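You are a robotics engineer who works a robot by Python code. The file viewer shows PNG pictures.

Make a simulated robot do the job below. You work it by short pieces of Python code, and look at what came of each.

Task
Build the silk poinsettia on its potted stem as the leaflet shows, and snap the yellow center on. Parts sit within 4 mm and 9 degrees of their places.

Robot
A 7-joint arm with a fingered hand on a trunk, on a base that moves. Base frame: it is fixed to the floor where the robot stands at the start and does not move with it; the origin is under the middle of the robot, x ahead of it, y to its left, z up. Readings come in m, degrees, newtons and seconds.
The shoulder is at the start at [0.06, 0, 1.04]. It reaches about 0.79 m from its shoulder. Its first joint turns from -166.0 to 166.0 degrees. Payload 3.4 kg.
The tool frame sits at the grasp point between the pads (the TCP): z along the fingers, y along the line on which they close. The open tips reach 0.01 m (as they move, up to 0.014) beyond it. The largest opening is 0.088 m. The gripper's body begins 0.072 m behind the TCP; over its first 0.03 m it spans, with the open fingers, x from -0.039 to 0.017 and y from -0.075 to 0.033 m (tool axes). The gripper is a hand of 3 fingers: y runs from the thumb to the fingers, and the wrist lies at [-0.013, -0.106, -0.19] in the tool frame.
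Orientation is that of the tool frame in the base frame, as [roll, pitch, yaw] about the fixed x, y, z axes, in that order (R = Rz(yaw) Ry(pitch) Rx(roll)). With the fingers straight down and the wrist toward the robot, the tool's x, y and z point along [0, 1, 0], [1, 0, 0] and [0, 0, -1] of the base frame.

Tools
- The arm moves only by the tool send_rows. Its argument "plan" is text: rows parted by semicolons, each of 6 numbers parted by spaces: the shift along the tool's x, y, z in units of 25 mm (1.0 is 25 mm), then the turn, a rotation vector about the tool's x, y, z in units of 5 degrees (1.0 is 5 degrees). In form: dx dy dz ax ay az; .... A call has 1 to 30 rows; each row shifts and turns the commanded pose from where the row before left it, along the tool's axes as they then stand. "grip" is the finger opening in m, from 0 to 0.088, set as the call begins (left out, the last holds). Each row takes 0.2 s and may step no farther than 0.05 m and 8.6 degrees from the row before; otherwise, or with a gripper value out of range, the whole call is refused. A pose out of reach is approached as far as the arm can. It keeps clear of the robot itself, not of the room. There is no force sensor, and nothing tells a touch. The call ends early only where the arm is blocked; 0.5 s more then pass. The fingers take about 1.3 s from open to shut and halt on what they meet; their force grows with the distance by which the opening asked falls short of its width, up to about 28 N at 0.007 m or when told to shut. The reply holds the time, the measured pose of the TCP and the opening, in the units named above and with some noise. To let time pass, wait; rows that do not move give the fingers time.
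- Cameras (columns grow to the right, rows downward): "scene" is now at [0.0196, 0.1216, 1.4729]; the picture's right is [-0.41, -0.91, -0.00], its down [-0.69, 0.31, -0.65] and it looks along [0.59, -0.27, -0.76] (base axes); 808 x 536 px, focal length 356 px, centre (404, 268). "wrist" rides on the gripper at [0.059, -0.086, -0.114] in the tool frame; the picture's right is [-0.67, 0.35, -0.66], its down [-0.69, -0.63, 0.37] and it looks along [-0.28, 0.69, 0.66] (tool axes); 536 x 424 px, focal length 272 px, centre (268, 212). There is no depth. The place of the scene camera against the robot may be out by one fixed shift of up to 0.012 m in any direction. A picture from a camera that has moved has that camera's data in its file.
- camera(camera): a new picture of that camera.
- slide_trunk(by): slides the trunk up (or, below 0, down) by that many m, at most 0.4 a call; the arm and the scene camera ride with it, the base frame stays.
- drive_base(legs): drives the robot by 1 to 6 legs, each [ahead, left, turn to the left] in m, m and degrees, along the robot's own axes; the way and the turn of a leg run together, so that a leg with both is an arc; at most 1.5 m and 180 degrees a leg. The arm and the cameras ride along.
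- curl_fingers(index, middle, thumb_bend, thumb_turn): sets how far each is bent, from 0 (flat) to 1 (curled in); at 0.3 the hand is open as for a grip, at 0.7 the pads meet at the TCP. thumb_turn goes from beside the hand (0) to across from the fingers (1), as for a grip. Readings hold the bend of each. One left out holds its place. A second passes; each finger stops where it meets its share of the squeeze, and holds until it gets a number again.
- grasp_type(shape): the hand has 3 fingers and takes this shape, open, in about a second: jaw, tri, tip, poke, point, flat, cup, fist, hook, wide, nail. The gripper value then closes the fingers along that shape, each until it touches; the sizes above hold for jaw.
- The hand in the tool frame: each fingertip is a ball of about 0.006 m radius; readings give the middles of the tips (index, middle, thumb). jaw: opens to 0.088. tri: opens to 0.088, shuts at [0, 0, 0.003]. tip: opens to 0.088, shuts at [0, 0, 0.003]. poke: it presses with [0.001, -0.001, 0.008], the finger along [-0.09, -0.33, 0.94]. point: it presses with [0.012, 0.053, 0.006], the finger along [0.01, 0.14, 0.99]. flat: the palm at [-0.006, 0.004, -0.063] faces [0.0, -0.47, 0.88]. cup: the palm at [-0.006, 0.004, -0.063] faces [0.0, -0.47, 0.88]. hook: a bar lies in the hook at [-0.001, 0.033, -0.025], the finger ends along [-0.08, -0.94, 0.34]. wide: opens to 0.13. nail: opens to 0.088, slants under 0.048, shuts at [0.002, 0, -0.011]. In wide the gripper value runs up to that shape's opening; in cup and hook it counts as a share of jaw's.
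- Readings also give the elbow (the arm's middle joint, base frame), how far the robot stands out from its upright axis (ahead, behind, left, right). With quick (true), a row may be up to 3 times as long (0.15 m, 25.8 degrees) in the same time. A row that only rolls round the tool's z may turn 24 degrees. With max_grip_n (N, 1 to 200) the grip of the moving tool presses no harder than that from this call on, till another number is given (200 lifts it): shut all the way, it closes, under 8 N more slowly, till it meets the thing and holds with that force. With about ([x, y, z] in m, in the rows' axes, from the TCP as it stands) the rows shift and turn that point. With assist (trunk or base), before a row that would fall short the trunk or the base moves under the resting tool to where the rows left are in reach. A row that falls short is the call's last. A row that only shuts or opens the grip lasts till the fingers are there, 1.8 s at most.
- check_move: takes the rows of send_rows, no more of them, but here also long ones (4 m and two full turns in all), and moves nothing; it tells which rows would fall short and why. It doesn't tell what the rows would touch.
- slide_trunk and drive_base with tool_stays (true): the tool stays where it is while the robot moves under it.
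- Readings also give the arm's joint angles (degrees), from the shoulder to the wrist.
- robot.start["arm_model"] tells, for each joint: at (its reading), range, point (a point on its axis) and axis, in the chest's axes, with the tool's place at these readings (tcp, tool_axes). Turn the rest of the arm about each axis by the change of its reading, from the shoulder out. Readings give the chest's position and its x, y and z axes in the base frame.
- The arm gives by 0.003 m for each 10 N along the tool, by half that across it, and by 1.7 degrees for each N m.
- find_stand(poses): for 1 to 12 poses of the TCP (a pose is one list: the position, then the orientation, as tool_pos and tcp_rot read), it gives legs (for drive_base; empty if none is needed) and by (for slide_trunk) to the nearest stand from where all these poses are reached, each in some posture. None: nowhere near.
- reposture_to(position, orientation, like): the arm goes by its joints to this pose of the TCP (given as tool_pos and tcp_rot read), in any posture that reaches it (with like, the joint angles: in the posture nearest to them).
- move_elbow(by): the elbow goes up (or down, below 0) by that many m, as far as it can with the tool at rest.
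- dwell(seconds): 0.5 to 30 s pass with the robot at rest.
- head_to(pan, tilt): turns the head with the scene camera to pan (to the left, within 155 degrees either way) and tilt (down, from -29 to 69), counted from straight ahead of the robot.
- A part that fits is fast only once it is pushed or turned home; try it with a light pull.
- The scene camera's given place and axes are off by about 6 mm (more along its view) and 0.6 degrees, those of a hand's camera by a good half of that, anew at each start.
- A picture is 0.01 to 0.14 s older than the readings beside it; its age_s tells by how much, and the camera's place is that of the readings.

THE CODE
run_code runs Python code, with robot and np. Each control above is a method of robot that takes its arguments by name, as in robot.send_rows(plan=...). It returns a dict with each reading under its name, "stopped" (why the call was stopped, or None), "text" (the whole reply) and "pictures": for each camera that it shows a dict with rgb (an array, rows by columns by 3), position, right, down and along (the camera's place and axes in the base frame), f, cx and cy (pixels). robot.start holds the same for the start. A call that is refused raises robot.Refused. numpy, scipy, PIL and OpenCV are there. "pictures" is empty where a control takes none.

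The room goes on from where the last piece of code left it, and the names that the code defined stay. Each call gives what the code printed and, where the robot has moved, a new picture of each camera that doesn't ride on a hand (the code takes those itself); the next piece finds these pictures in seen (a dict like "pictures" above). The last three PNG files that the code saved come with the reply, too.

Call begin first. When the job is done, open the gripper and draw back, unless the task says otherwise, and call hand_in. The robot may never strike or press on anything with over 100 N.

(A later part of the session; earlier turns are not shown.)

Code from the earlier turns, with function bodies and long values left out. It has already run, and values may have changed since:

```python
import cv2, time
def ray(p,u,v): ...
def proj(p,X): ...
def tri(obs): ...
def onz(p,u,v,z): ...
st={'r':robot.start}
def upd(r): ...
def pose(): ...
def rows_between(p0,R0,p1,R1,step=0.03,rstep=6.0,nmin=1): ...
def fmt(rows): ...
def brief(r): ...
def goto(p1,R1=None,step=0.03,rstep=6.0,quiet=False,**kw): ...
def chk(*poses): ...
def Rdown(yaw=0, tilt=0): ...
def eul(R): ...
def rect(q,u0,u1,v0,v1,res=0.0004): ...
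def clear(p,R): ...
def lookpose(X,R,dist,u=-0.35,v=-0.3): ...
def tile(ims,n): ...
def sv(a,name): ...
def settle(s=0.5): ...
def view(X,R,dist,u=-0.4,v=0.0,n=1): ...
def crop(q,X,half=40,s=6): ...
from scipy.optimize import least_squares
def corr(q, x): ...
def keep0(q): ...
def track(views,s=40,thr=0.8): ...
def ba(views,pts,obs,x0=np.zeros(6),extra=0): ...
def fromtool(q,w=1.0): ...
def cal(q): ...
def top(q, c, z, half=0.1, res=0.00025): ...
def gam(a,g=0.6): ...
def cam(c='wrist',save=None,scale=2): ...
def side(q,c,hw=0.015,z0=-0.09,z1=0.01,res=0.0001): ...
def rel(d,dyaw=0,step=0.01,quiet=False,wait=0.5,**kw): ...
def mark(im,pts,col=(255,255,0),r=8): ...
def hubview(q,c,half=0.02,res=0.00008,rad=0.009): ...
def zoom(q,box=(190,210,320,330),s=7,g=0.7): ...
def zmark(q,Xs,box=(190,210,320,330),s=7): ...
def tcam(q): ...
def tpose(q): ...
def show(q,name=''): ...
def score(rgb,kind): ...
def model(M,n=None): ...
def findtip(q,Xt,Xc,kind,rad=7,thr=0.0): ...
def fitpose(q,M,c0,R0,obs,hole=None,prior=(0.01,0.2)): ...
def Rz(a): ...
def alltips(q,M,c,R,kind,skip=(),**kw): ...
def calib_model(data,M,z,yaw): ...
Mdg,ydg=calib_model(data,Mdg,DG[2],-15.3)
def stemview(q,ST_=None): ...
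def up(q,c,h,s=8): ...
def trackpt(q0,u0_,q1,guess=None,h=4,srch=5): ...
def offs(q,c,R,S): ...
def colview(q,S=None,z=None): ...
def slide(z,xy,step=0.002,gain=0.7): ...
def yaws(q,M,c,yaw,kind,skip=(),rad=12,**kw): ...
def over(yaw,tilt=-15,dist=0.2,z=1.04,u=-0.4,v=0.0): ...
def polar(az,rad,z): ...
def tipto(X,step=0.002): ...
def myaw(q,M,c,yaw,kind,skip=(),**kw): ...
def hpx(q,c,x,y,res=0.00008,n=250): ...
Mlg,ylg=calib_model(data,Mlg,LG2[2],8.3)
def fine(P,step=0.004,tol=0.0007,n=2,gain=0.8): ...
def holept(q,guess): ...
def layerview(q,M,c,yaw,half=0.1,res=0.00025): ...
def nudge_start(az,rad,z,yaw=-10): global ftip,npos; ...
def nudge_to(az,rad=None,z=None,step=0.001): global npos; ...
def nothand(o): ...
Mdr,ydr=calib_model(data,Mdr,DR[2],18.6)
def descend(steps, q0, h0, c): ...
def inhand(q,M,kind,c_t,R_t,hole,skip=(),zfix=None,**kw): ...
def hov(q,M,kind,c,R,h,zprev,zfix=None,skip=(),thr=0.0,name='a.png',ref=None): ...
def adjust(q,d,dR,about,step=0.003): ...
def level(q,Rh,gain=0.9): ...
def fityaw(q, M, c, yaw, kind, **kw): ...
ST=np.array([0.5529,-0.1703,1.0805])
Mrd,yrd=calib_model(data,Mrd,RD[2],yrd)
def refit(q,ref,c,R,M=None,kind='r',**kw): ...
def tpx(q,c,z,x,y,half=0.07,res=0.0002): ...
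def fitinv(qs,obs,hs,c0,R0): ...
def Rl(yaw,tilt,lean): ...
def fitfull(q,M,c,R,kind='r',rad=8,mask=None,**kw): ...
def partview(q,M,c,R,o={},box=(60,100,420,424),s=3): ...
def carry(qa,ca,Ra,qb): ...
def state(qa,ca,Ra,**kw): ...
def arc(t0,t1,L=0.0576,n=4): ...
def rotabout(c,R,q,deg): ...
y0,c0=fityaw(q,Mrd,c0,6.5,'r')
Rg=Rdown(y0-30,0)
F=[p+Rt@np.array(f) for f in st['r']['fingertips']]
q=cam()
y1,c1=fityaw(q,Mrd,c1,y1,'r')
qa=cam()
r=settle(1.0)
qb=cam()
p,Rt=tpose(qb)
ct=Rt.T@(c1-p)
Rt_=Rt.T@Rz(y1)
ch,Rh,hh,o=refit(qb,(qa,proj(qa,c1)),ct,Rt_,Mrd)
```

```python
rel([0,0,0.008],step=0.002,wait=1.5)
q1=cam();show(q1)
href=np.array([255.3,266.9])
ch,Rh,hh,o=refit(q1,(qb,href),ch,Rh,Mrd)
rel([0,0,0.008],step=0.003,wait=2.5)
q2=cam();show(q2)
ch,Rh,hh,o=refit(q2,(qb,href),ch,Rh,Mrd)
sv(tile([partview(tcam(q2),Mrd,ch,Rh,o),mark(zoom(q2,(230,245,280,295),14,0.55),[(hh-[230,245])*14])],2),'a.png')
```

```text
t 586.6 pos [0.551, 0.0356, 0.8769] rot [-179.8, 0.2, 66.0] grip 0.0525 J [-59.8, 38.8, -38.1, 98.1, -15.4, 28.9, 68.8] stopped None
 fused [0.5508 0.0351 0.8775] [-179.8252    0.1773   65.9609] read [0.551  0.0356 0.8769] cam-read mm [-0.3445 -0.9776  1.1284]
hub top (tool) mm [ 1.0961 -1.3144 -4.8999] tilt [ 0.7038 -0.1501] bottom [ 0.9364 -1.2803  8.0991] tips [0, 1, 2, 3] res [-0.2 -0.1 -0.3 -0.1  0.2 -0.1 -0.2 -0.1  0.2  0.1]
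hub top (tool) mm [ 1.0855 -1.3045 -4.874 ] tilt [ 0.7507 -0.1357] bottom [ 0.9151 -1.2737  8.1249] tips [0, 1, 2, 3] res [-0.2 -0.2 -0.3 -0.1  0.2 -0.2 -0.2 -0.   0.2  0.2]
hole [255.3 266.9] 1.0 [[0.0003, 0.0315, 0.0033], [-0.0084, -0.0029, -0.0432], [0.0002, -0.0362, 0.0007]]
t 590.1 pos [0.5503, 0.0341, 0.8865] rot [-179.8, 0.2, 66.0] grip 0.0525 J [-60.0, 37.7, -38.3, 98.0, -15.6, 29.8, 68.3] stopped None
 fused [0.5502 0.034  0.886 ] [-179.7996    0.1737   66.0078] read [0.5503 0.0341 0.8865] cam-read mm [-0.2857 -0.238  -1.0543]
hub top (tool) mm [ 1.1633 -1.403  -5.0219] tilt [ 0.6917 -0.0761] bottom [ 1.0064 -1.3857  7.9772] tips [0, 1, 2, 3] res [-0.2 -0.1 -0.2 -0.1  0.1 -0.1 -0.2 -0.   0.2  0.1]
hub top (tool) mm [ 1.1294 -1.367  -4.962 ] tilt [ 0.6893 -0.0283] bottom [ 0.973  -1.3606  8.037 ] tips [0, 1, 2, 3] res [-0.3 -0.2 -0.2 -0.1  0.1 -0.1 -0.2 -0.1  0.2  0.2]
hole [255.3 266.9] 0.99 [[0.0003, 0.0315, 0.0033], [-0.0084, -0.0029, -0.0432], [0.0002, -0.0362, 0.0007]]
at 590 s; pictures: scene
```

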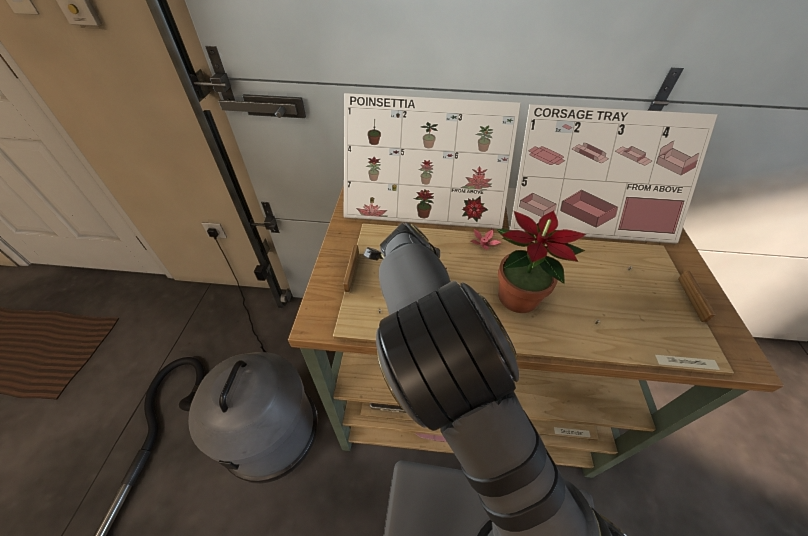

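```python
sv(mark(zoom(q2,(230,245,280,295),14,0.55),[(hh-[230,245])*14]),'b.png')
yawR=lambda R:np.degrees(np.arctan2(R[1,0],R[0,0]))
print('part yaw now',yawR(tpose(q2)[1]@Rh))
Rp=Rdown(-16.5,0)
chk(([0.550,0.034,1.135],pose()[1]),([ST[0],ST[1],1.135],Rp),([ST[0],ST[1],1.05],Rp))
print(robot.start['arm_model'].keys() if isinstance(robot.start['arm_model'],dict) else robot.start['arm_model'])
print(st['r']['text'])
```

```text
part yaw now 5.578671343199642
every row is in reach
fingertips at the last pose, as now bent (base frame): [[0.582, -0.179, 1.047], [0.547, -0.177, 1.093], [0.518, -0.16, 1.048]]
dict_keys(['at', 'range', 'point', 'axis', 'slides', 'tcp', 'tool_axes'])
time_s: 590.1
tool_pos: [0.5503, 0.0341, 0.8865]
tcp_rot: [-179.8, 0.2, 66.0]
grip_width: 0.0525
shape: tip
bend: [0.47, 0.95, 0.44, 1.0]
fingertips: [[0.0003, 0.0315, 0.0033], [-0.0084, -0.0029, -0.0432], [0.0002, -0.0362, 0.0007]]
joint angles: [-60.0, 37.7, -38.3, 98.0, -15.6, 29.8, 68.3]
elbow: [0.1896, -0.0001, 1.2336]
trunk travel left (down, up): [-0.518, 0.072]
robot x, y, heading: [0.0207, -0.146, 0.2]
stands out: [0.579, 0.264, 0.297, 0.27]
chest position: [0.0183, -0.1443, 1.0445]
chest axes: [[1.0, -0.0018, 0.0002], [0.0018, 1.0, -0.001], [-0.0002, 0.001, 1.0]]
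head pan, tilt: [8.0, 48.0]
at 590 s; pictures: scene, b.png
```

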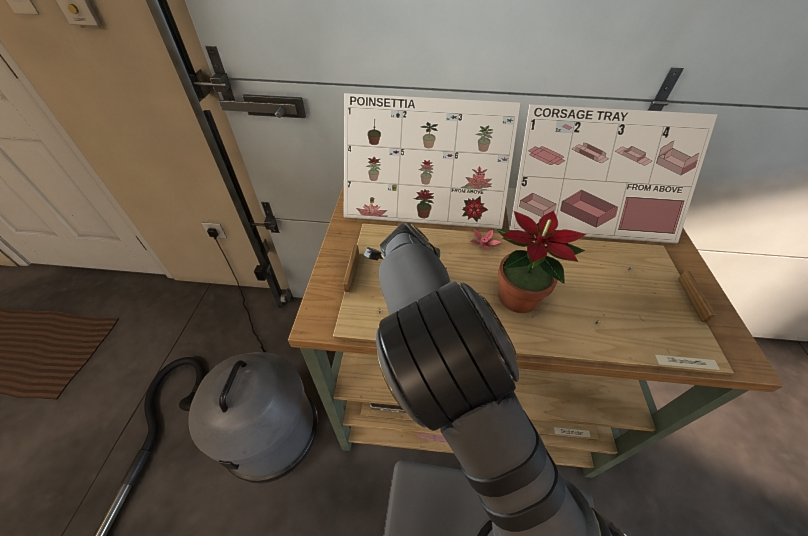

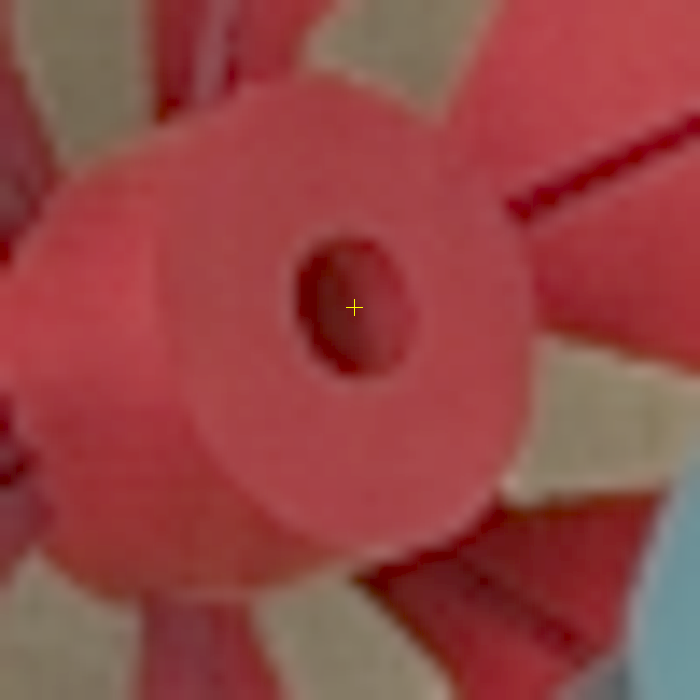

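```python
rel([0,0,0.249],step=0.012,quiet=True)
q3=cam();ch,Rh,hh,o=refit(q3,(qb,href),ch,Rh,Mrd)
Rp=Rdown(-16.0,0)
goto([ST[0]-0.07,ST[1]-0.0,1.135],Rp,step=0.012,rstep=1.5);settle()
qs1=cam();show(qs1);ch,Rh,hh,o=refit(qs1,(qb,href),ch,Rh,Mrd)
print(proj(qs1,ST))
sv(mark(zoom(qs1,(0,0,536,424),2),[proj(qs1,ST)*2],r=4),'a.png')
```

```text
hub top (tool) mm [ 0.9691 -0.8644 -4.7954] tilt [ 1.421  -0.5672] bottom [ 0.6467 -0.7357  8.2   ] tips [0, 1, 2, 3] res [-0.2 -0.5 -0.3 -0.3  0.  -0.3 -0.  -0.4  0.2  0.6]
hub top (tool) mm [ 0.9833 -0.8551 -4.7972] tilt [ 1.4531 -0.6311] bottom [ 0.6536 -0.7119  8.1978] tips [0, 1, 2, 3] res [-0.2 -0.6 -0.2 -0.2  0.  -0.3 -0.  -0.3  0.1  0.5]
hole [255.675 266.275] 0.98 [[0.0003, 0.0315, 0.0033], [-0.0084, -0.0029, -0.0432], [0.0002, -0.0362, 0.0007]]
t 599.7 pos [0.4841, -0.17, 1.1358] rot [179.8, 0.1, 74.0] grip 0.0524 J [-53.7, -15.6, -45.7, 103.3, -29.7, 54.8, 31.6] stopped None
 fused [ 0.4841 -0.1704  1.1352] [179.756    0.083   74.0926] read [ 0.4841 -0.1701  1.1358] cam-read mm [-0.0061 -0.6091 -1.1192]
hub top (tool) mm [ 1.0033 -0.7601 -5.0562] tilt [ 1.5188 -1.5257] bottom [ 0.6587 -0.414   7.9346] tips [0, 2, 3] res [-0.1  0.5  0.1  0.2 -0.2  0.2  0.1 -0.3]
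hub top (tool) mm [ 0.9872 -0.7308 -5.0164] tilt [ 1.4079 -1.4528] bottom [ 0.6678 -0.4012  7.9755] tips [0, 2, 3] res [-0.   0.5  0.1  0.2 -0.2  0.2  0.1 -0.3]
hole [256.05  266.275] 0.94 [[0.0003, 0.0315, 0.0033], [-0.0084, -0.0029, -0.0432], [0.0002, -0.0362, 0.0007]]
[225.3951 207.2602]
at 600 s; pictures: scene, a.png
```

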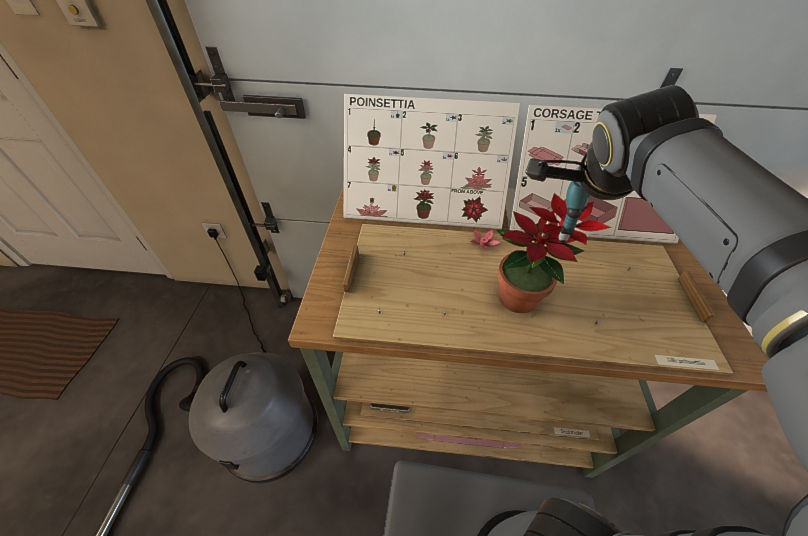

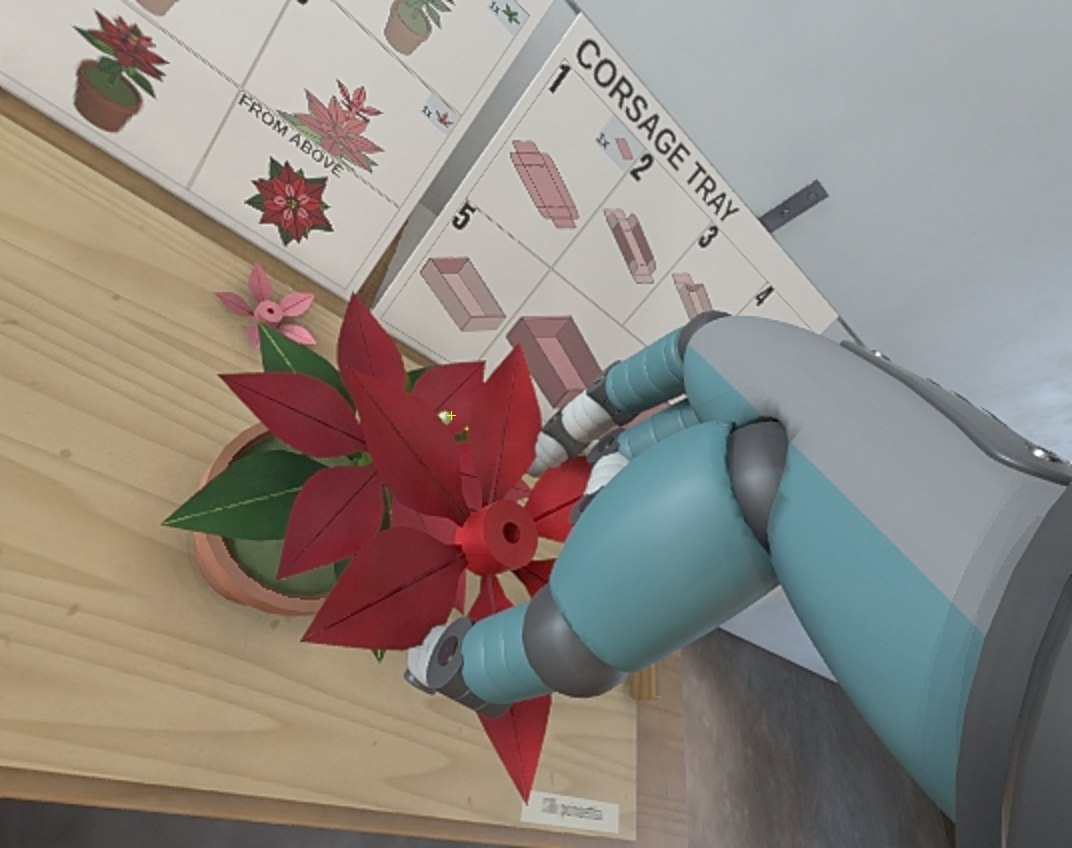

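```python
V=[qs1]
for d in [(-0.075,-0.06,1.135),(-0.01,-0.075,1.135),(0.03,-0.075,1.13)]:
    goto([ST[0]+d[0],ST[1]+d[1],d[2]],Rp,step=0.012,rstep=1.5,quiet=True);settle()
    q=cam();show(q);V.append(q)
ims=[]
for q in V:
    im,rt=side(q,ST,0.02,-0.05,0.01,0.0001);im=gam(im,0.7)
    for x in (175,225):
        for y in range(100,460,20): cv2.circle(im,(x,y),1,(255,0,255),-1)
    ims.append(mark(im,[(200,100),(200,460)]));print(rt,q['position'])
sv(tile(ims,4),'a.png')
ch,Rh,hh,o=refit(q,(qb,href),ch,Rh,Mrd)
```

```text
fused [ 0.4791 -0.2312  1.1336] [179.7474   0.097   74.0532] read [ 0.4787 -0.2313  1.1337] cam-read mm [ 0.7005  0.2393 -0.1644]
 fused [ 0.5425 -0.2451  1.1354] [-179.8838   -0.3835   74.0637] read [ 0.5422 -0.2455  1.1341] cam-read mm [0.6946 0.8856 2.5147]
 fused [ 0.5838 -0.2448  1.1305] [179.9313   0.1241  74.2219] read [ 0.5843 -0.2455  1.1307] cam-read mm [-1.0834  1.4225 -0.4034]
[-0.5036 -0.8639  0.    ] [ 0.4224 -0.0942  1.2468]
[-0.1127 -0.9936  0.    ] [ 0.4174 -0.1549  1.2451]
[-0.0052 -1.      0.    ] [ 0.4813 -0.1699  1.2479]
[-0.0497 -0.9988  0.    ] [ 0.5223 -0.1688  1.2423]
hub top (tool) mm [ 0.9301 -0.811  -5.2195] tilt [ 1.8844 -0.5962] bottom [ 0.5026 -0.6757  7.7728] tips [0, 1, 3] res [ 0.1  0.1 -0.4 -0.4  0.  -0.4  0.1  0.3]
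hub top (tool) mm [ 0.9127 -0.8006 -5.197 ] tilt [ 1.9242 -0.5536] bottom [ 0.4761 -0.675   7.7951] tips [0, 1, 3] res [ 0.1  0.1 -0.5 -0.5  0.  -0.5  0.1  0.4]
hole [256.3  266.15] 0.92 [[-0.0003, 0.0301, 0.003], [-0.0084, -0.0029, -0.0432], [0.0002, -0.0362, 0.0007]]
at 607 s; pictures: scene, a.png
```

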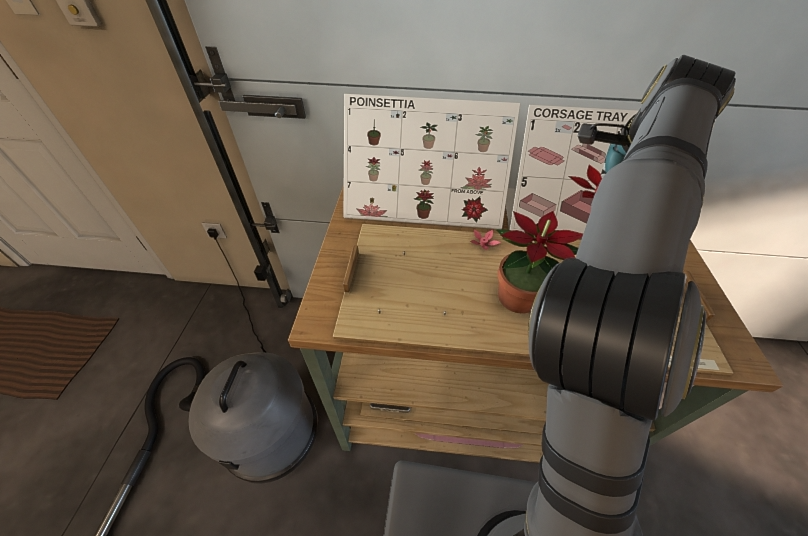

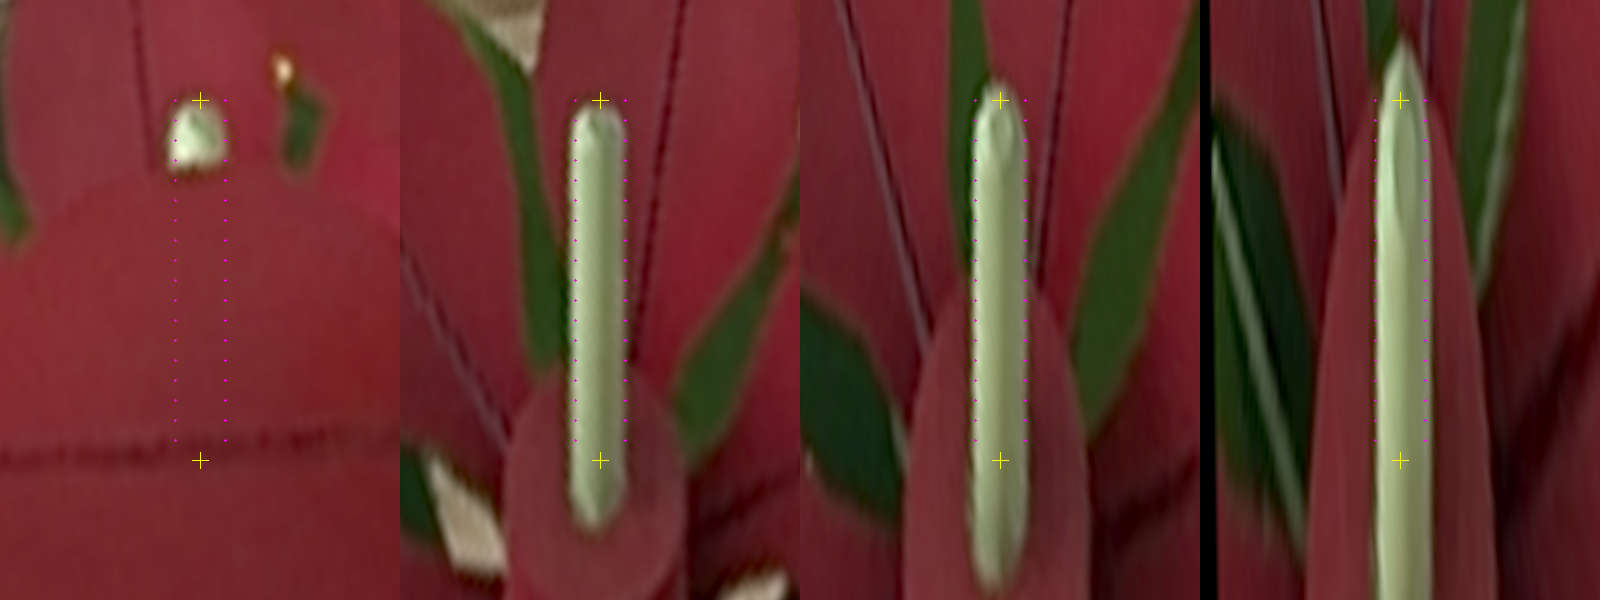

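```python
obs=[]
for q,(x,y) in zip(V,[(201,124),(198,127),(197,130),(198,150)]):
    d=ST-q['position'];d[2]=0;d/=np.linalg.norm(d);rt=np.array([d[1],-d[0],0])
    X=ST+(x-200)*1e-4*rt+np.array([0,0,-(y-97)*1e-4]);obs.append((q,*proj(q,X)))
X,res=tri(obs);print(X,res)
STold=ST.copy();ST=X.copy()
q=cam();ch,Rh,hh,o=refit(q,(qb,href),ch,Rh,Mrd)
b_t=ch-0.013*Rh[:,2]
goto([ST[0],ST[1],1.13]-Rp@np.r_[b_t[:2],0],Rp,step=0.01,rstep=1.5,quiet=True)
rel([0,0,-0.018],step=0.005)
q=cam();show(q)
ch,Rh,hh=hov(q,Mrd,'r',ch,Rh,hh,1.043,ref=(qb,href));print(st['r']['fingertips'])
```

```text
[ 0.5523 -0.17    1.0784] [array([-0.1,  0. ]), array([ 0.1, -0.1]), array([0. , 0.1]), array([-0.1, -0. ])]
hub top (tool) mm [ 0.8621 -0.8221 -5.1536] tilt [ 1.5929 -0.6594] bottom [ 0.5007 -0.6725  7.8406] tips [0, 1, 3] res [ 0.1  0.1 -0.4 -0.5  0.  -0.4  0.1  0.3]
hub top (tool) mm [ 0.8921 -0.8567 -5.2041] tilt [ 1.6833 -0.5917] bottom [ 0.5102 -0.7224  7.7896] tips [0, 1, 3] res [ 0.1  0.1 -0.4 -0.4  0.  -0.4  0.1  0.3]
hole [256.3   266.275] 0.92 [[-0.0003, 0.0301, 0.003], [-0.0084, -0.0029, -0.0432], [0.0002, -0.0362, 0.0007]]
t 610.9 pos [0.5528, -0.1699, 1.1125] rot [-179.8, 0.5, 74.2] grip 0.0523 J [-64.0, 15.8, -76.5, 90.8, 13.0, 48.9, 3.5] stopped None
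 fused [ 0.5527 -0.1697  1.1122] [-179.8078    0.4476   74.1919] read [ 0.5528 -0.1699  1.1125] cam-read mm [-0.2823  0.3177 -0.6698]
hole [256.425 266.15 ] 0.93503726
hub top (tool) mm [ 1.2353 -1.1576 -5.8134] tilt [ 2.1271 -0.521 ] bottom [ 0.7526 -1.0393  7.1771] tips [0, 1, 3] res [ 0.  -0.   0.1  0.1  0.   0.1 -0.1 -0.1]
bottom [ 0.5518 -0.1688  1.105 ] stem-bottom mm [  0.5046  -1.2685 -26.5889] part rpy [-2.4134  0.9571 13.0956]
rt [-0.7858 -0.6185  0.    ]
[[-0.0003, 0.0301, 0.003], [-0.0084, -0.0029, -0.0432], [0.0002, -0.0362, 0.0007]]
at 611 s; pictures: scene, a.png
```

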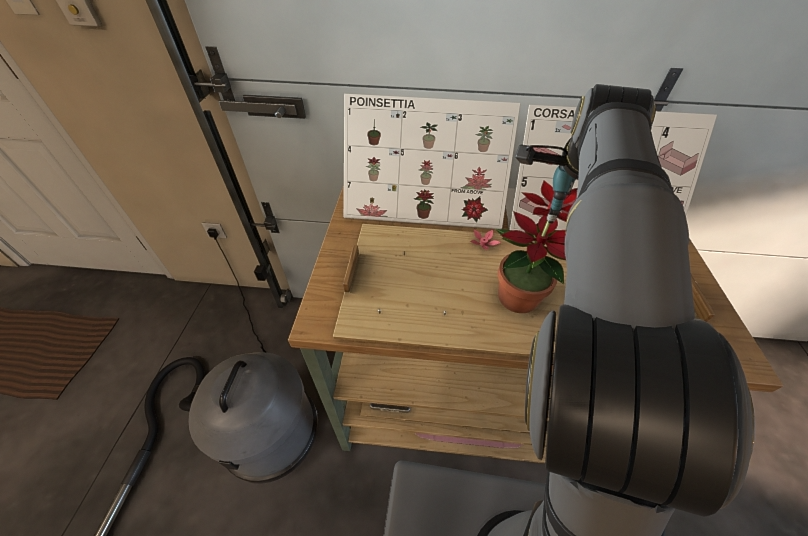

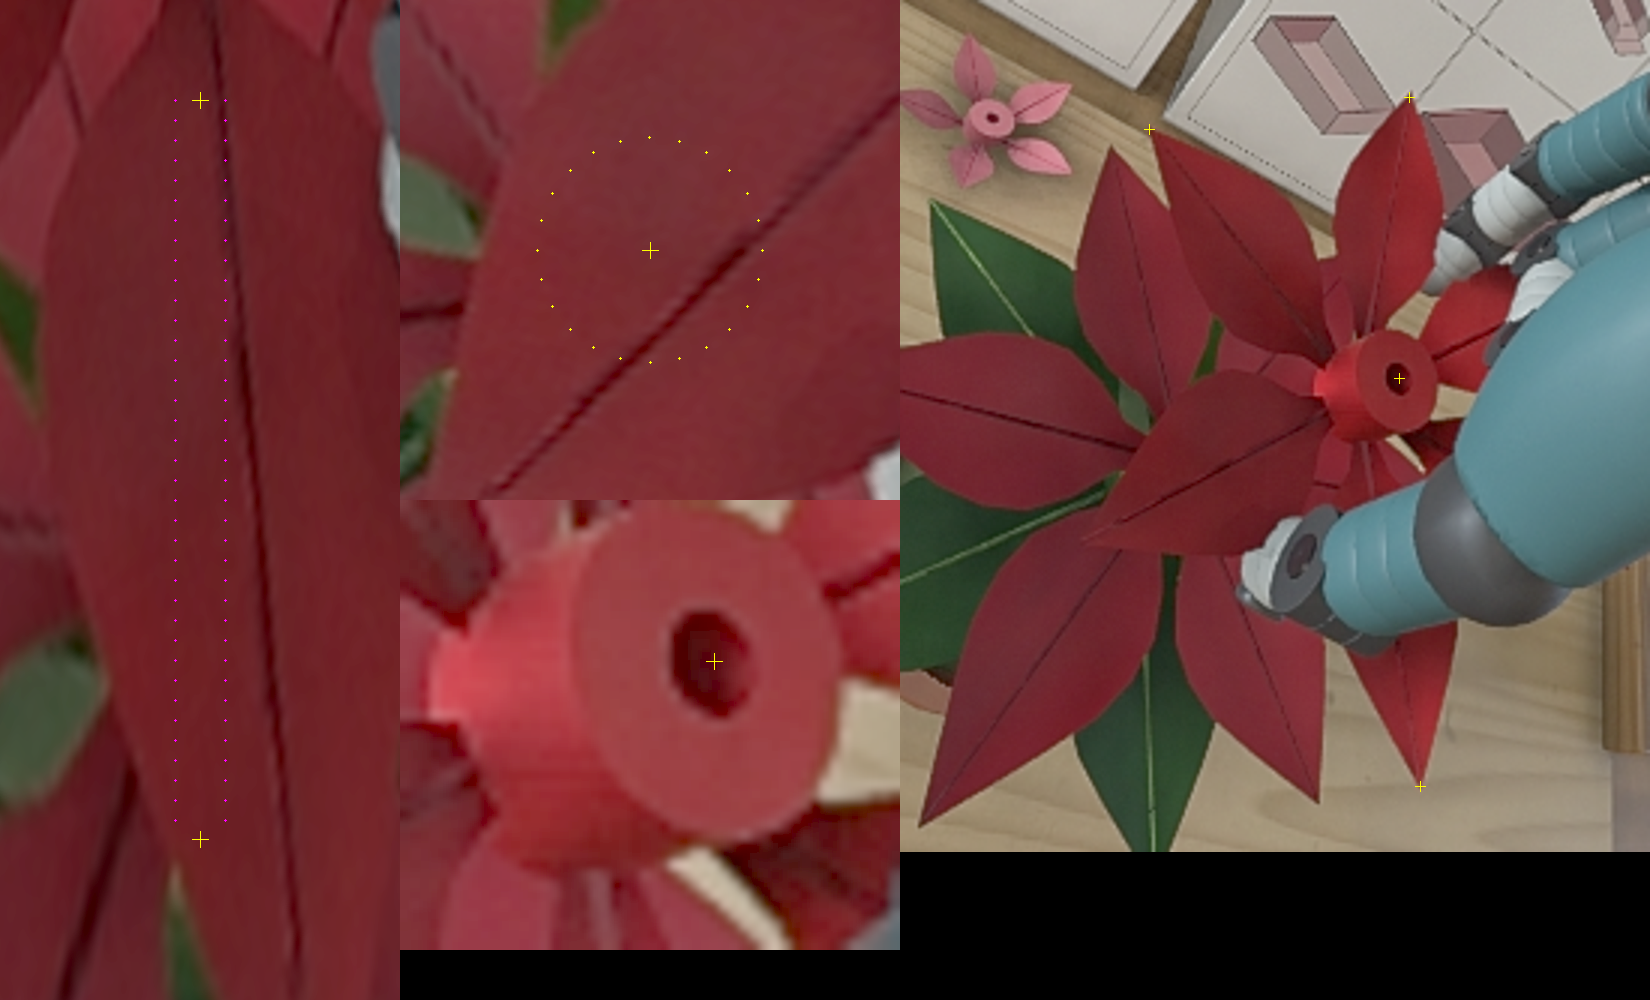

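```python
qh=q
LM={}
for nm,M,kind,z,yw,thr in [('dg',Mdg,'g',1.017,-12,0.01),('lg',Mlg,'g',1.0295,18.6,0.02),('dr',Mdr,'r',1.0425,39.5,0.0)]:
    for k,t in enumerate(model(M)): LM[(nm,k)]=(np.array([ST[0],ST[1],z])+Rz(yw)@t,np.array([ST[0],ST[1],z]),kind,thr)
ims=[]
for q in [V[1],V[2],V[3],qh]:
    im=zoom(q,(0,100,340,424),2)
    for key,(X,c,kind,thr) in LM.items():
        u=(proj(q,X)-[0,100])*2;im=mark(im,[u],r=3);cv2.putText(im,key[0]+str(key[1]),(int(u[0])+4,int(u[1])-4),0,0.4,(0,255,255),1)
    ims.append(im)
sv(tile(ims,2),'a.png')
```

```text
at 611 s; pictures: a.png
```

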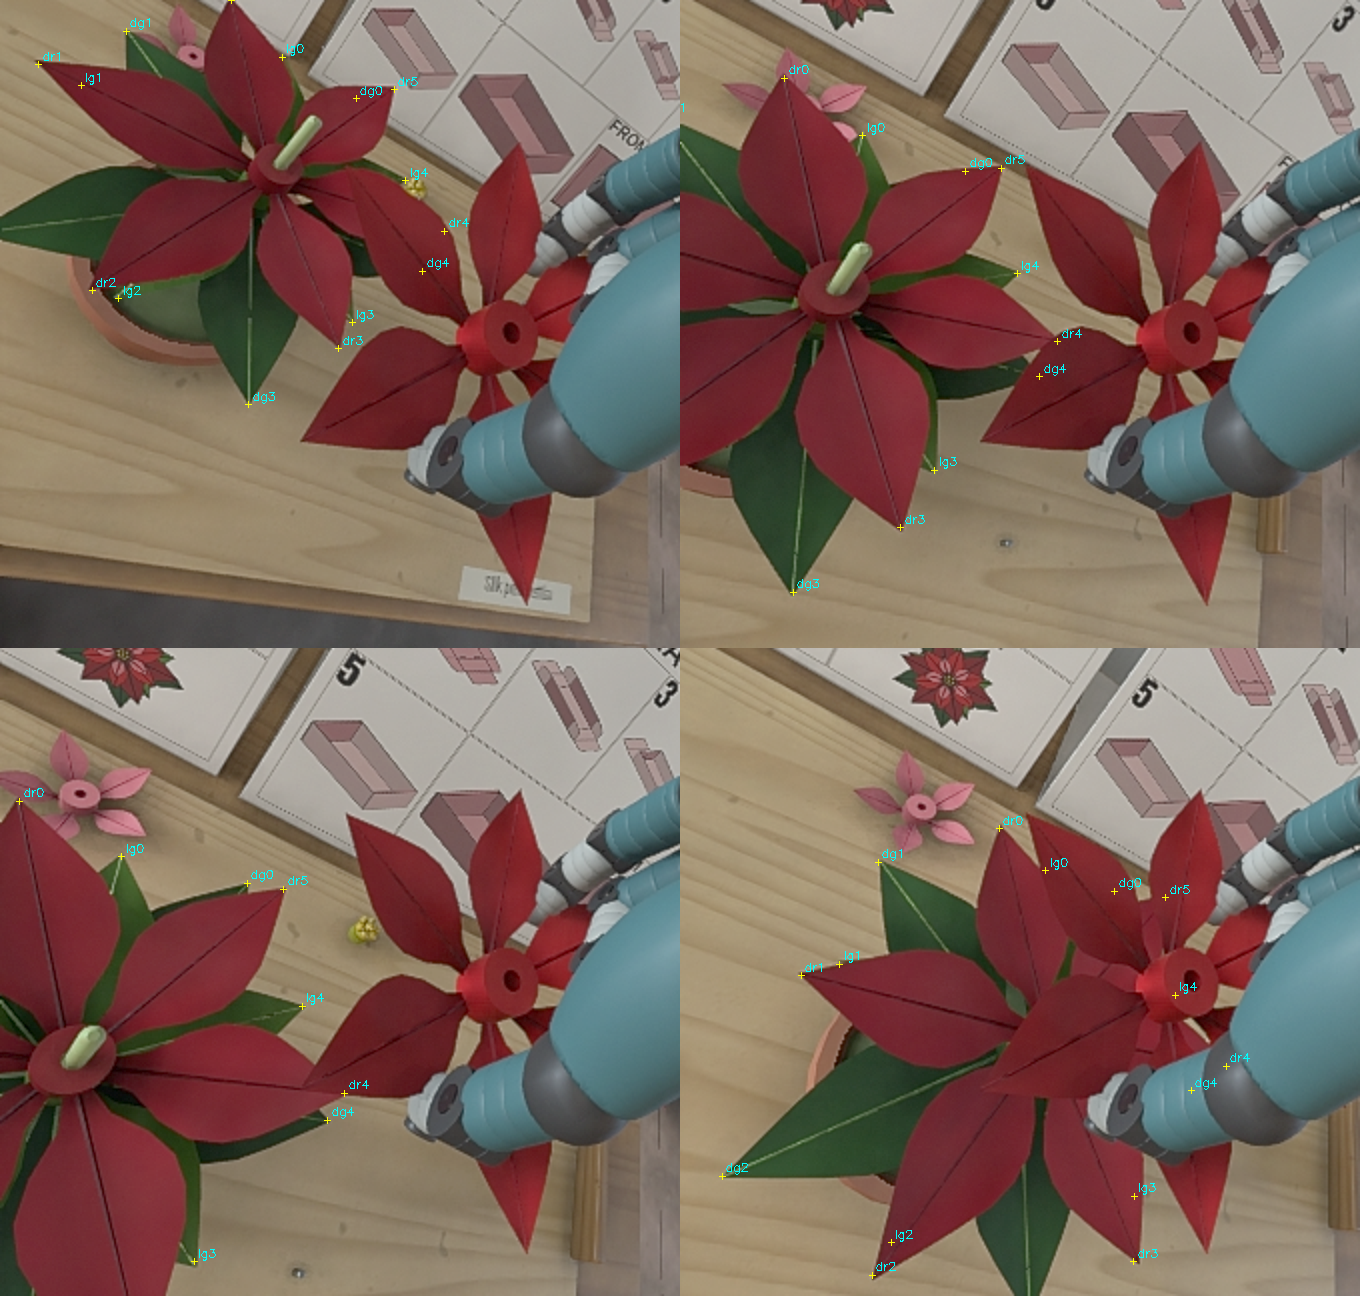

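```python
def lmobs(q,keys):
    o={}
    for key in keys:
        X,c,kind,thr=LM[key];u=findtip(q,X,c,kind,rad=6,thr=thr)
        if u is not None:o[key]=u
    return o
K=lambda s:[(w[:2],int(w[2])) for w in s.split()]
D=[(V[0],lmobs(V[0],K('dr0 dr1 dr5 dg2 dg1 dg3'))),(V[1],lmobs(V[1],K('dr1 dr5 dr3 dg3 dg1'))),(V[2],lmobs(V[2],K('dr5 dr3 dg3 lg4'))),(V[3],lmobs(V[3],K('dr5 lg4 lg0 dg4 lg3'))),(qh,lmobs(qh,K('dr0 dr1 dr2 dr3 dg1 dg2')))]
for q,o in D: print({k[0]+str(k[1]):np.round(u-proj(q,LM[k][0]),1).tolist() for k,u in o.items()})
def locate(q,keys,zs=0.7):
    o=lmobs(q,keys)
    f=lambda x:np.r_[np.ravel([proj(q,LM[k][0]+x/1000)-u for k,u in o.items()]),x[2]/zs*0.5,x[:2]*0.2]
    s=least_squares(f,np.zeros(3),loss='soft_l1');print('shift mm',s.x.round(2),'res',s.fun[:-3].round(1));return ST+s.x/1000
for q,o in D: locate(q,list(o))
```

```text
{'dr0': [0.9, -0.1], 'dr1': [0.7, -1.0], 'dr5': [-0.3, -0.3], 'dg2': [1.3, -0.8], 'dg1': [1.6, 1.6], 'dg3': [0.5, -1.5]}
{'dr1': [-0.0, -1.2], 'dr5': [-0.2, -0.2], 'dr3': [0.4, -1.2], 'dg3': [0.2, -1.2], 'dg1': [0.6, 0.8]}
{'dr5': [0.8, -0.6], 'dr3': [0.2, 1.2], 'dg3': [-0.3, 0.7], 'lg4': [-0.7, 0.3]}
{'dr5': [0.7, 0.1], 'lg4': [-0.6, 0.8], 'lg0': [0.3, 0.6], 'dg4': [-0.6, 0.4], 'lg3': [0.3, 1.9]}
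{'dr0': [0.9, -0.5], 'dr1': [0.3, -0.4], 'dr2': [1.4, 1.1], 'dr3': [2.0, 0.4], 'dg1': [1.6, 0.6], 'dg2': [2.2, 0.0]}
shift mm [ 1.17 -0.49 -0.65] res [-0.4 -0.1  0.5  0.6  0.5  0.   0.  -0.1 -0.8 -1.8  0.1  0.3]
shift mm [ 0.78  0.18 -0.2 ] res [ 0.5  0.5  0.1 -0.2 -0.3  0.2 -0.1  0.2 -0.3 -1.3]
shift mm [-0.42 -0.03  0.58] res [-0.7  0.7 -0.2 -0.5  0.1  0.2  0.8 -0.1]
shift mm [-0.55 -0.22  0.31] res [-0.6  0.5  0.7 -0.1 -0.3  0.   0.7  0.4 -0.3 -0.6]
shift mm [-0.04 -0.58  0.94] res [ 0.3  0.5  1.1  0.5  0.2 -0.6 -0.5 -0.  -0.5 -0.7 -0.9  0.3]
at 611 s; pictures: none, as the robot has not moved
```

```python
b_t=np.array([0.0006,-0.0007,0.0079])
q=adjust(qh,[0.0003,-0.0015,-0.013],Rz(0.4)@level(qh,Rh,0.7),b_t)
S=locate(q,K('dr0 dr1 dr2 dr3 dg1 dg2'))
ch,Rh,hh=hov(q,Mrd,'r',ch,Rh,hh,1.043,ref=(qb,href),zfix=-0.005);print(st['r']['fingertips'])
offs(q,ch,Rh,S)
```

```text
fused [ 0.5531 -0.1721  1.0987] [-179.4914   -1.3721   74.1889] read [ 0.5531 -0.1726  1.0984] cam-read mm [0.0748 1.0215 0.5611]
shift mm [ 0.04 -1.31  1.04] res [ 0.3  0.6  1.4  0.4 -0.5 -0.3 -0.4 -0.8 -0.7  0. ]
hole [256.425 266.15 ] 0.9398454
hub top (tool) mm [ 1.1495 -1.0085 -5.5516] tilt [ 3.6522 -2.203 ] bottom [ 0.3208 -0.5087  7.4124] tips [0, 1, 3] res [-0.6 -0.1  4.8  1.7 -0.3 -0.3 -0.4 -0.1]
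bottom [ 0.5527 -0.1715  1.0913] stem-bottom mm [ -0.3903   1.4037 -12.8859] part rpy [-2.8233 -0.3482 13.7709]
rt [-0.7612 -0.6485  0.    ]
[[-0.0003, 0.0301, 0.003], [-0.0084, -0.0029, -0.0432], [0.0002, -0.0362, 0.0007]]
bottom [ 0.5527 -0.1715  1.0913] stem-bottom mm [ -0.3522   0.0916 -11.8445] part rpy [-2.8233 -0.3482 13.7709]
at 613 s; pictures: scene, a.png
```

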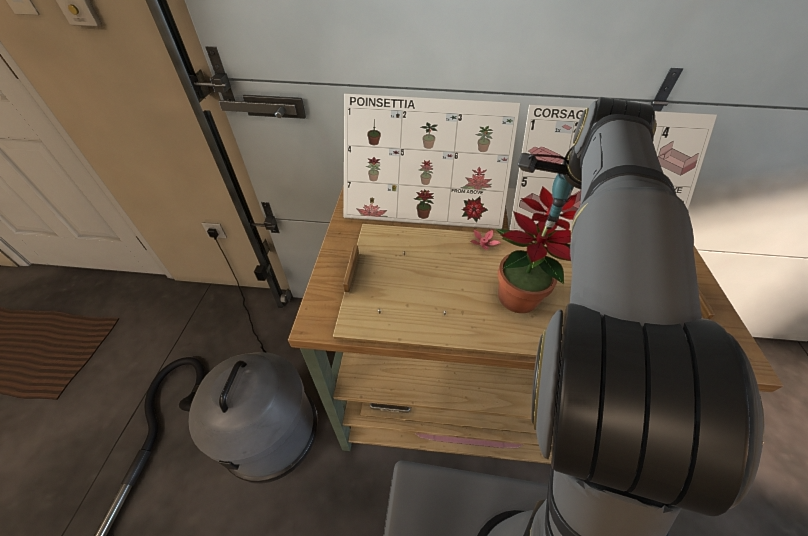

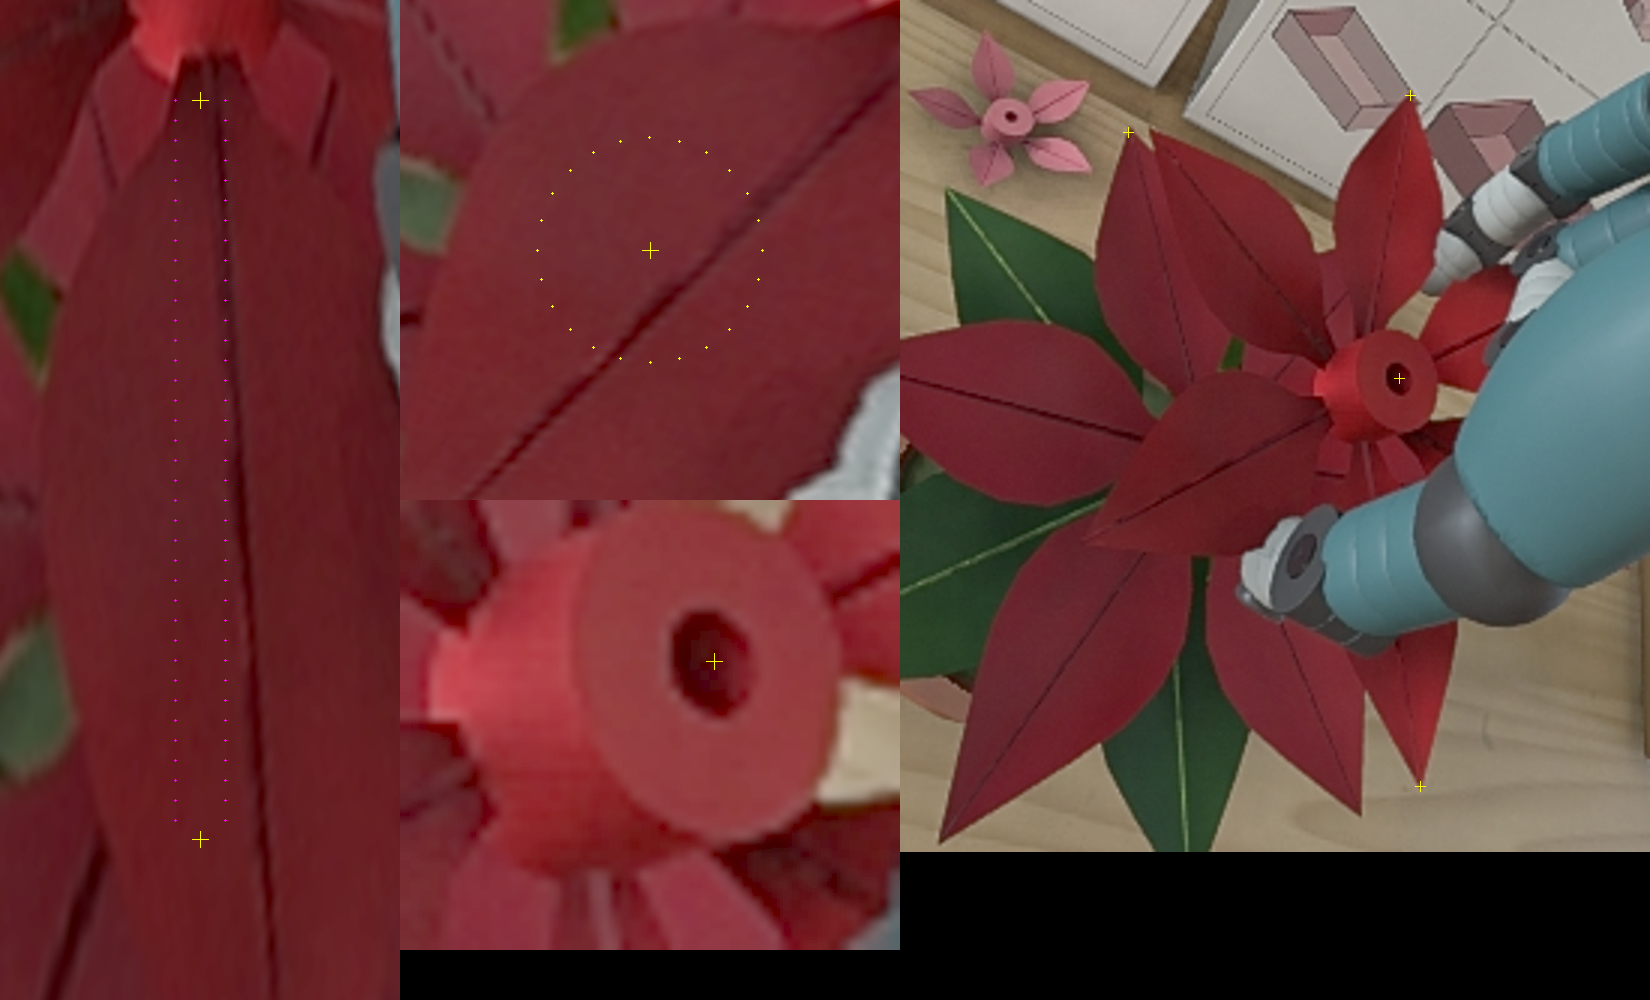

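```python
qref=q;h0=hh.copy()
def watch(q):
    h,sc=trackpt(qref,h0+[-3,0],q,h=8,srch=6)
    t1,s1=trackpt(qref,np.array([90+510/3,140+97/3]),q,h=5,srch=6)
    t3,s3=trackpt(qref,np.array([90+520/3,140+780/3]),q,h=5,srch=6)
    print('z %.4f hub moved px'%tpose(q)[0][2],(h-h0-[-3,0]).round(1),round(sc,2),'tip0',(t1-[260,140+97/3]).round(1),'tip3',(t3-[90+520/3,400]).round(1),st['r']['fingertips'])
    return np.linalg.norm(h-h0-[-3,0])
ims=[]
for s,stp in [(0.009,0.003),(0.004,0.001),(0.003,0.001),(0.003,0.001),(0.004,0.001)]:
    rel([0,0,-s],step=stp,quiet=True);q=cam();m=watch(q)
    S=locate(q,K('dr1 dr2 dr3 dg1 dg2'));p,Rt=tpose(q);print('   stem - bottom',((S-p-Rt@b_t)*1000).round(1))
    ims.append(zoom(q,(215,235,285,305),6,0.55))
    if m>1.6:break
sv(tile(ims,3),'a.png')
```

```text
z 1.0909 hub moved px [0. 0.] 1.0 tip0 [ 2.8 -3. ] tip3 [0. 0.] [[-0.0003, 0.0301, 0.003], [-0.0084, -0.0029, -0.0432], [0.0002, -0.0362, 0.0007]]
shift mm [-0.95 -0.34  1.28] res [ 1.3  0.9  0.4 -0.6 -0.6  0.1 -0.6 -0.8 -0.7  0.4]
   stem - bottom [ 0.   0.3 -3.4]
z 1.0872 hub moved px [0. 0.] 1.0 tip0 [-0.1  0.9] tip3 [0. 0.] [[-0.0003, 0.0301, 0.003], [-0.0084, -0.0029, -0.0432], [0.0002, -0.0362, 0.0007]]
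shift mm [-0.15 -0.15  1.96] res [ 1.5  0.6 -0.8 -0.1 -0.2 -0.4 -0.4 -0.1]
   stem - bottom [-0.1  0.3  1. ]
z 1.0830 hub moved px [-0.1  0.1] 0.99 tip0 [ 6.  -5.1] tip3 [0.6 0.6] [[-0.0003, 0.0301, 0.003], [-0.0084, -0.0029, -0.0432], [0.0002, -0.0362, 0.0007]]
shift mm [ 0.31 -1.38  1.46] res [ 1.5  0.6 -0.6 -0.2 -0.3 -0.5 -0.4  0. ]
   stem - bottom [-0.5 -0.1  4.7]
z 1.0801 hub moved px [0.  0.1] 0.99 tip0 [-0.2  1.6] tip3 [-0.4  0.1] [[-0.0003, 0.0301, 0.003], [-0.0084, -0.0029, -0.0432], [0.0002, -0.0362, 0.0007]]
shift mm [0.33 0.19 1.26] res [ 1.2  0.6 -0.5 -0.2 -0.4 -0.6 -0.3  0. ]
   stem - bottom [ 0.  -0.1  7.4]
z 1.0751 hub moved px [-0.1  0.1] 0.67 tip0 [-0.4  1.2] tip3 [ 2.6 -0.4] [[-0.0003, 0.0301, 0.003], [-0.0084, -0.0029, -0.0432], [0.0002, -0.0362, 0.0007]]
shift mm [-0.16 -0.35  0.72] res [ 1.5  0.7 -0.4 -0.2 -0.6 -0.9 -0.3  0. ]
   stem - bottom [-0.3 -0.2 11.9]
at 621 s; pictures: scene, a.png
```

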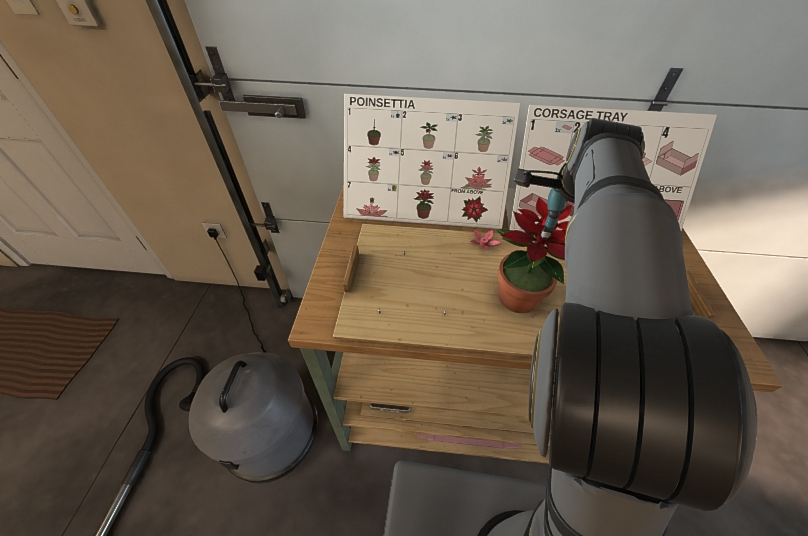

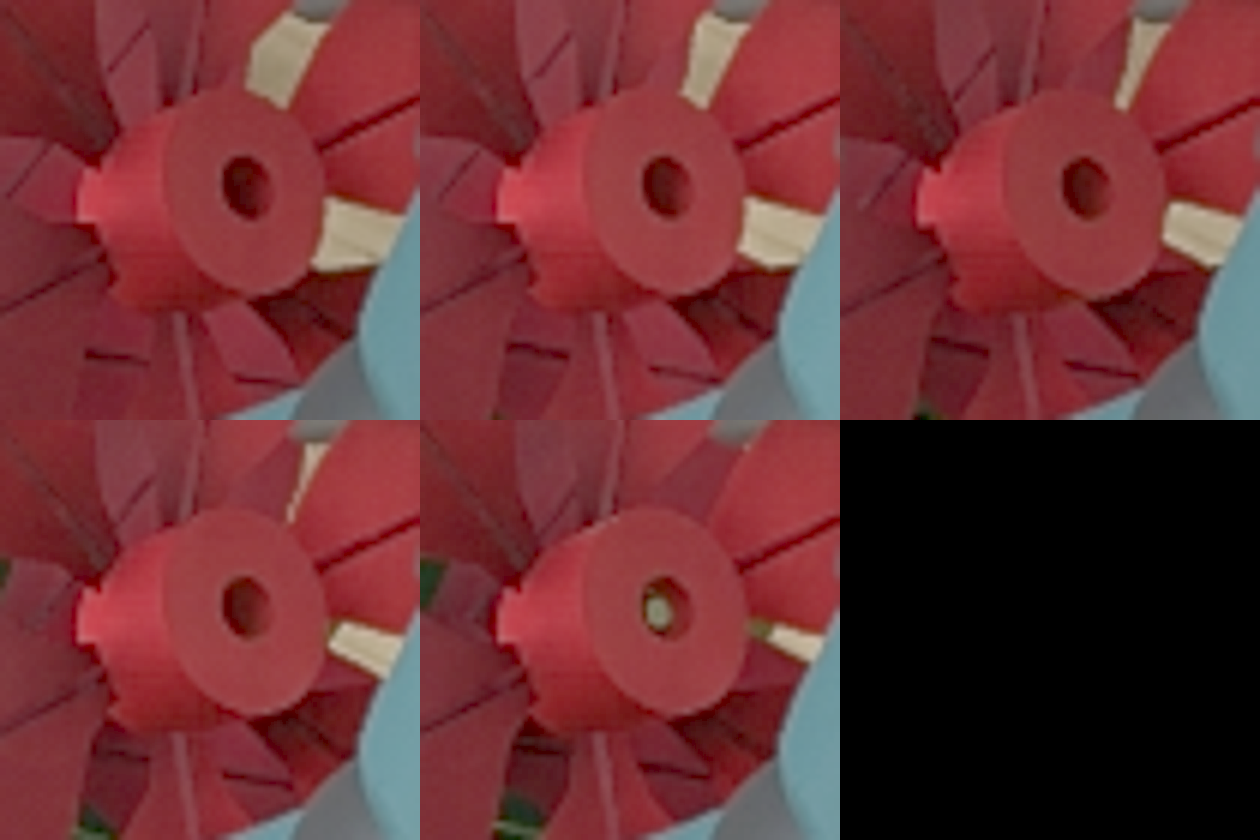

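```python
ims=[]
for s,stp in [(0.008,0.001),(0.008,0.001),(0.004,0.001),(0.002,0.001)]:
    rel([0,0,-s],step=stp,quiet=True);q=cam()
    h,sc=trackpt(qref,h0+[-14,8],q,h=6,srch=5);m=np.linalg.norm(h-h0-[-14,8]);print('hub edge moved',(h-h0-[-14,8]).round(1),round(sc,2),st['r']['fingertips'])
    S=locate(q,K('dr1 dr2 dg1 dg2'));p,Rt=tpose(q);print('   stem - bottom',((S-p-Rt@b_t)*1000).round(1),p)
    ims.append(zoom(q,(215,225,295,305),5,0.55))
    if m>1.6 and sc>0.8:break
sv(tile(ims,2),'a.png');sv(zoom(q,(60,100,420,424),3),'b.png')
```

```text
hub edge moved [-0.2 -0.9] 0.95 [[-0.0003, 0.0301, 0.003], [-0.0084, -0.0029, -0.0432], [0.0002, -0.0362, 0.0007]]
shift mm [ 0.32 -0.26  0.31] res [ 1.1  0.8 -0.4 -0.3 -0.6 -0.4]
   stem - bottom [-0.2 -0.7 18.8] [ 0.5534 -0.1706  1.0678]
hub edge moved [-0.6 -2. ] 0.91 [[-0.0003, 0.0301, 0.003], [-0.0084, -0.0029, -0.0432], [0.0002, -0.0362, 0.0007]]
shift mm [-0.53  0.21  0.1 ] res [ 1.1  1.  -0.5 -0.8 -0.5 -0.3]
   stem - bottom [-0.3 -0.3 26.6] [ 0.5526 -0.1705  1.0598]
at 626 s; pictures: scene, a.png, b.png
```

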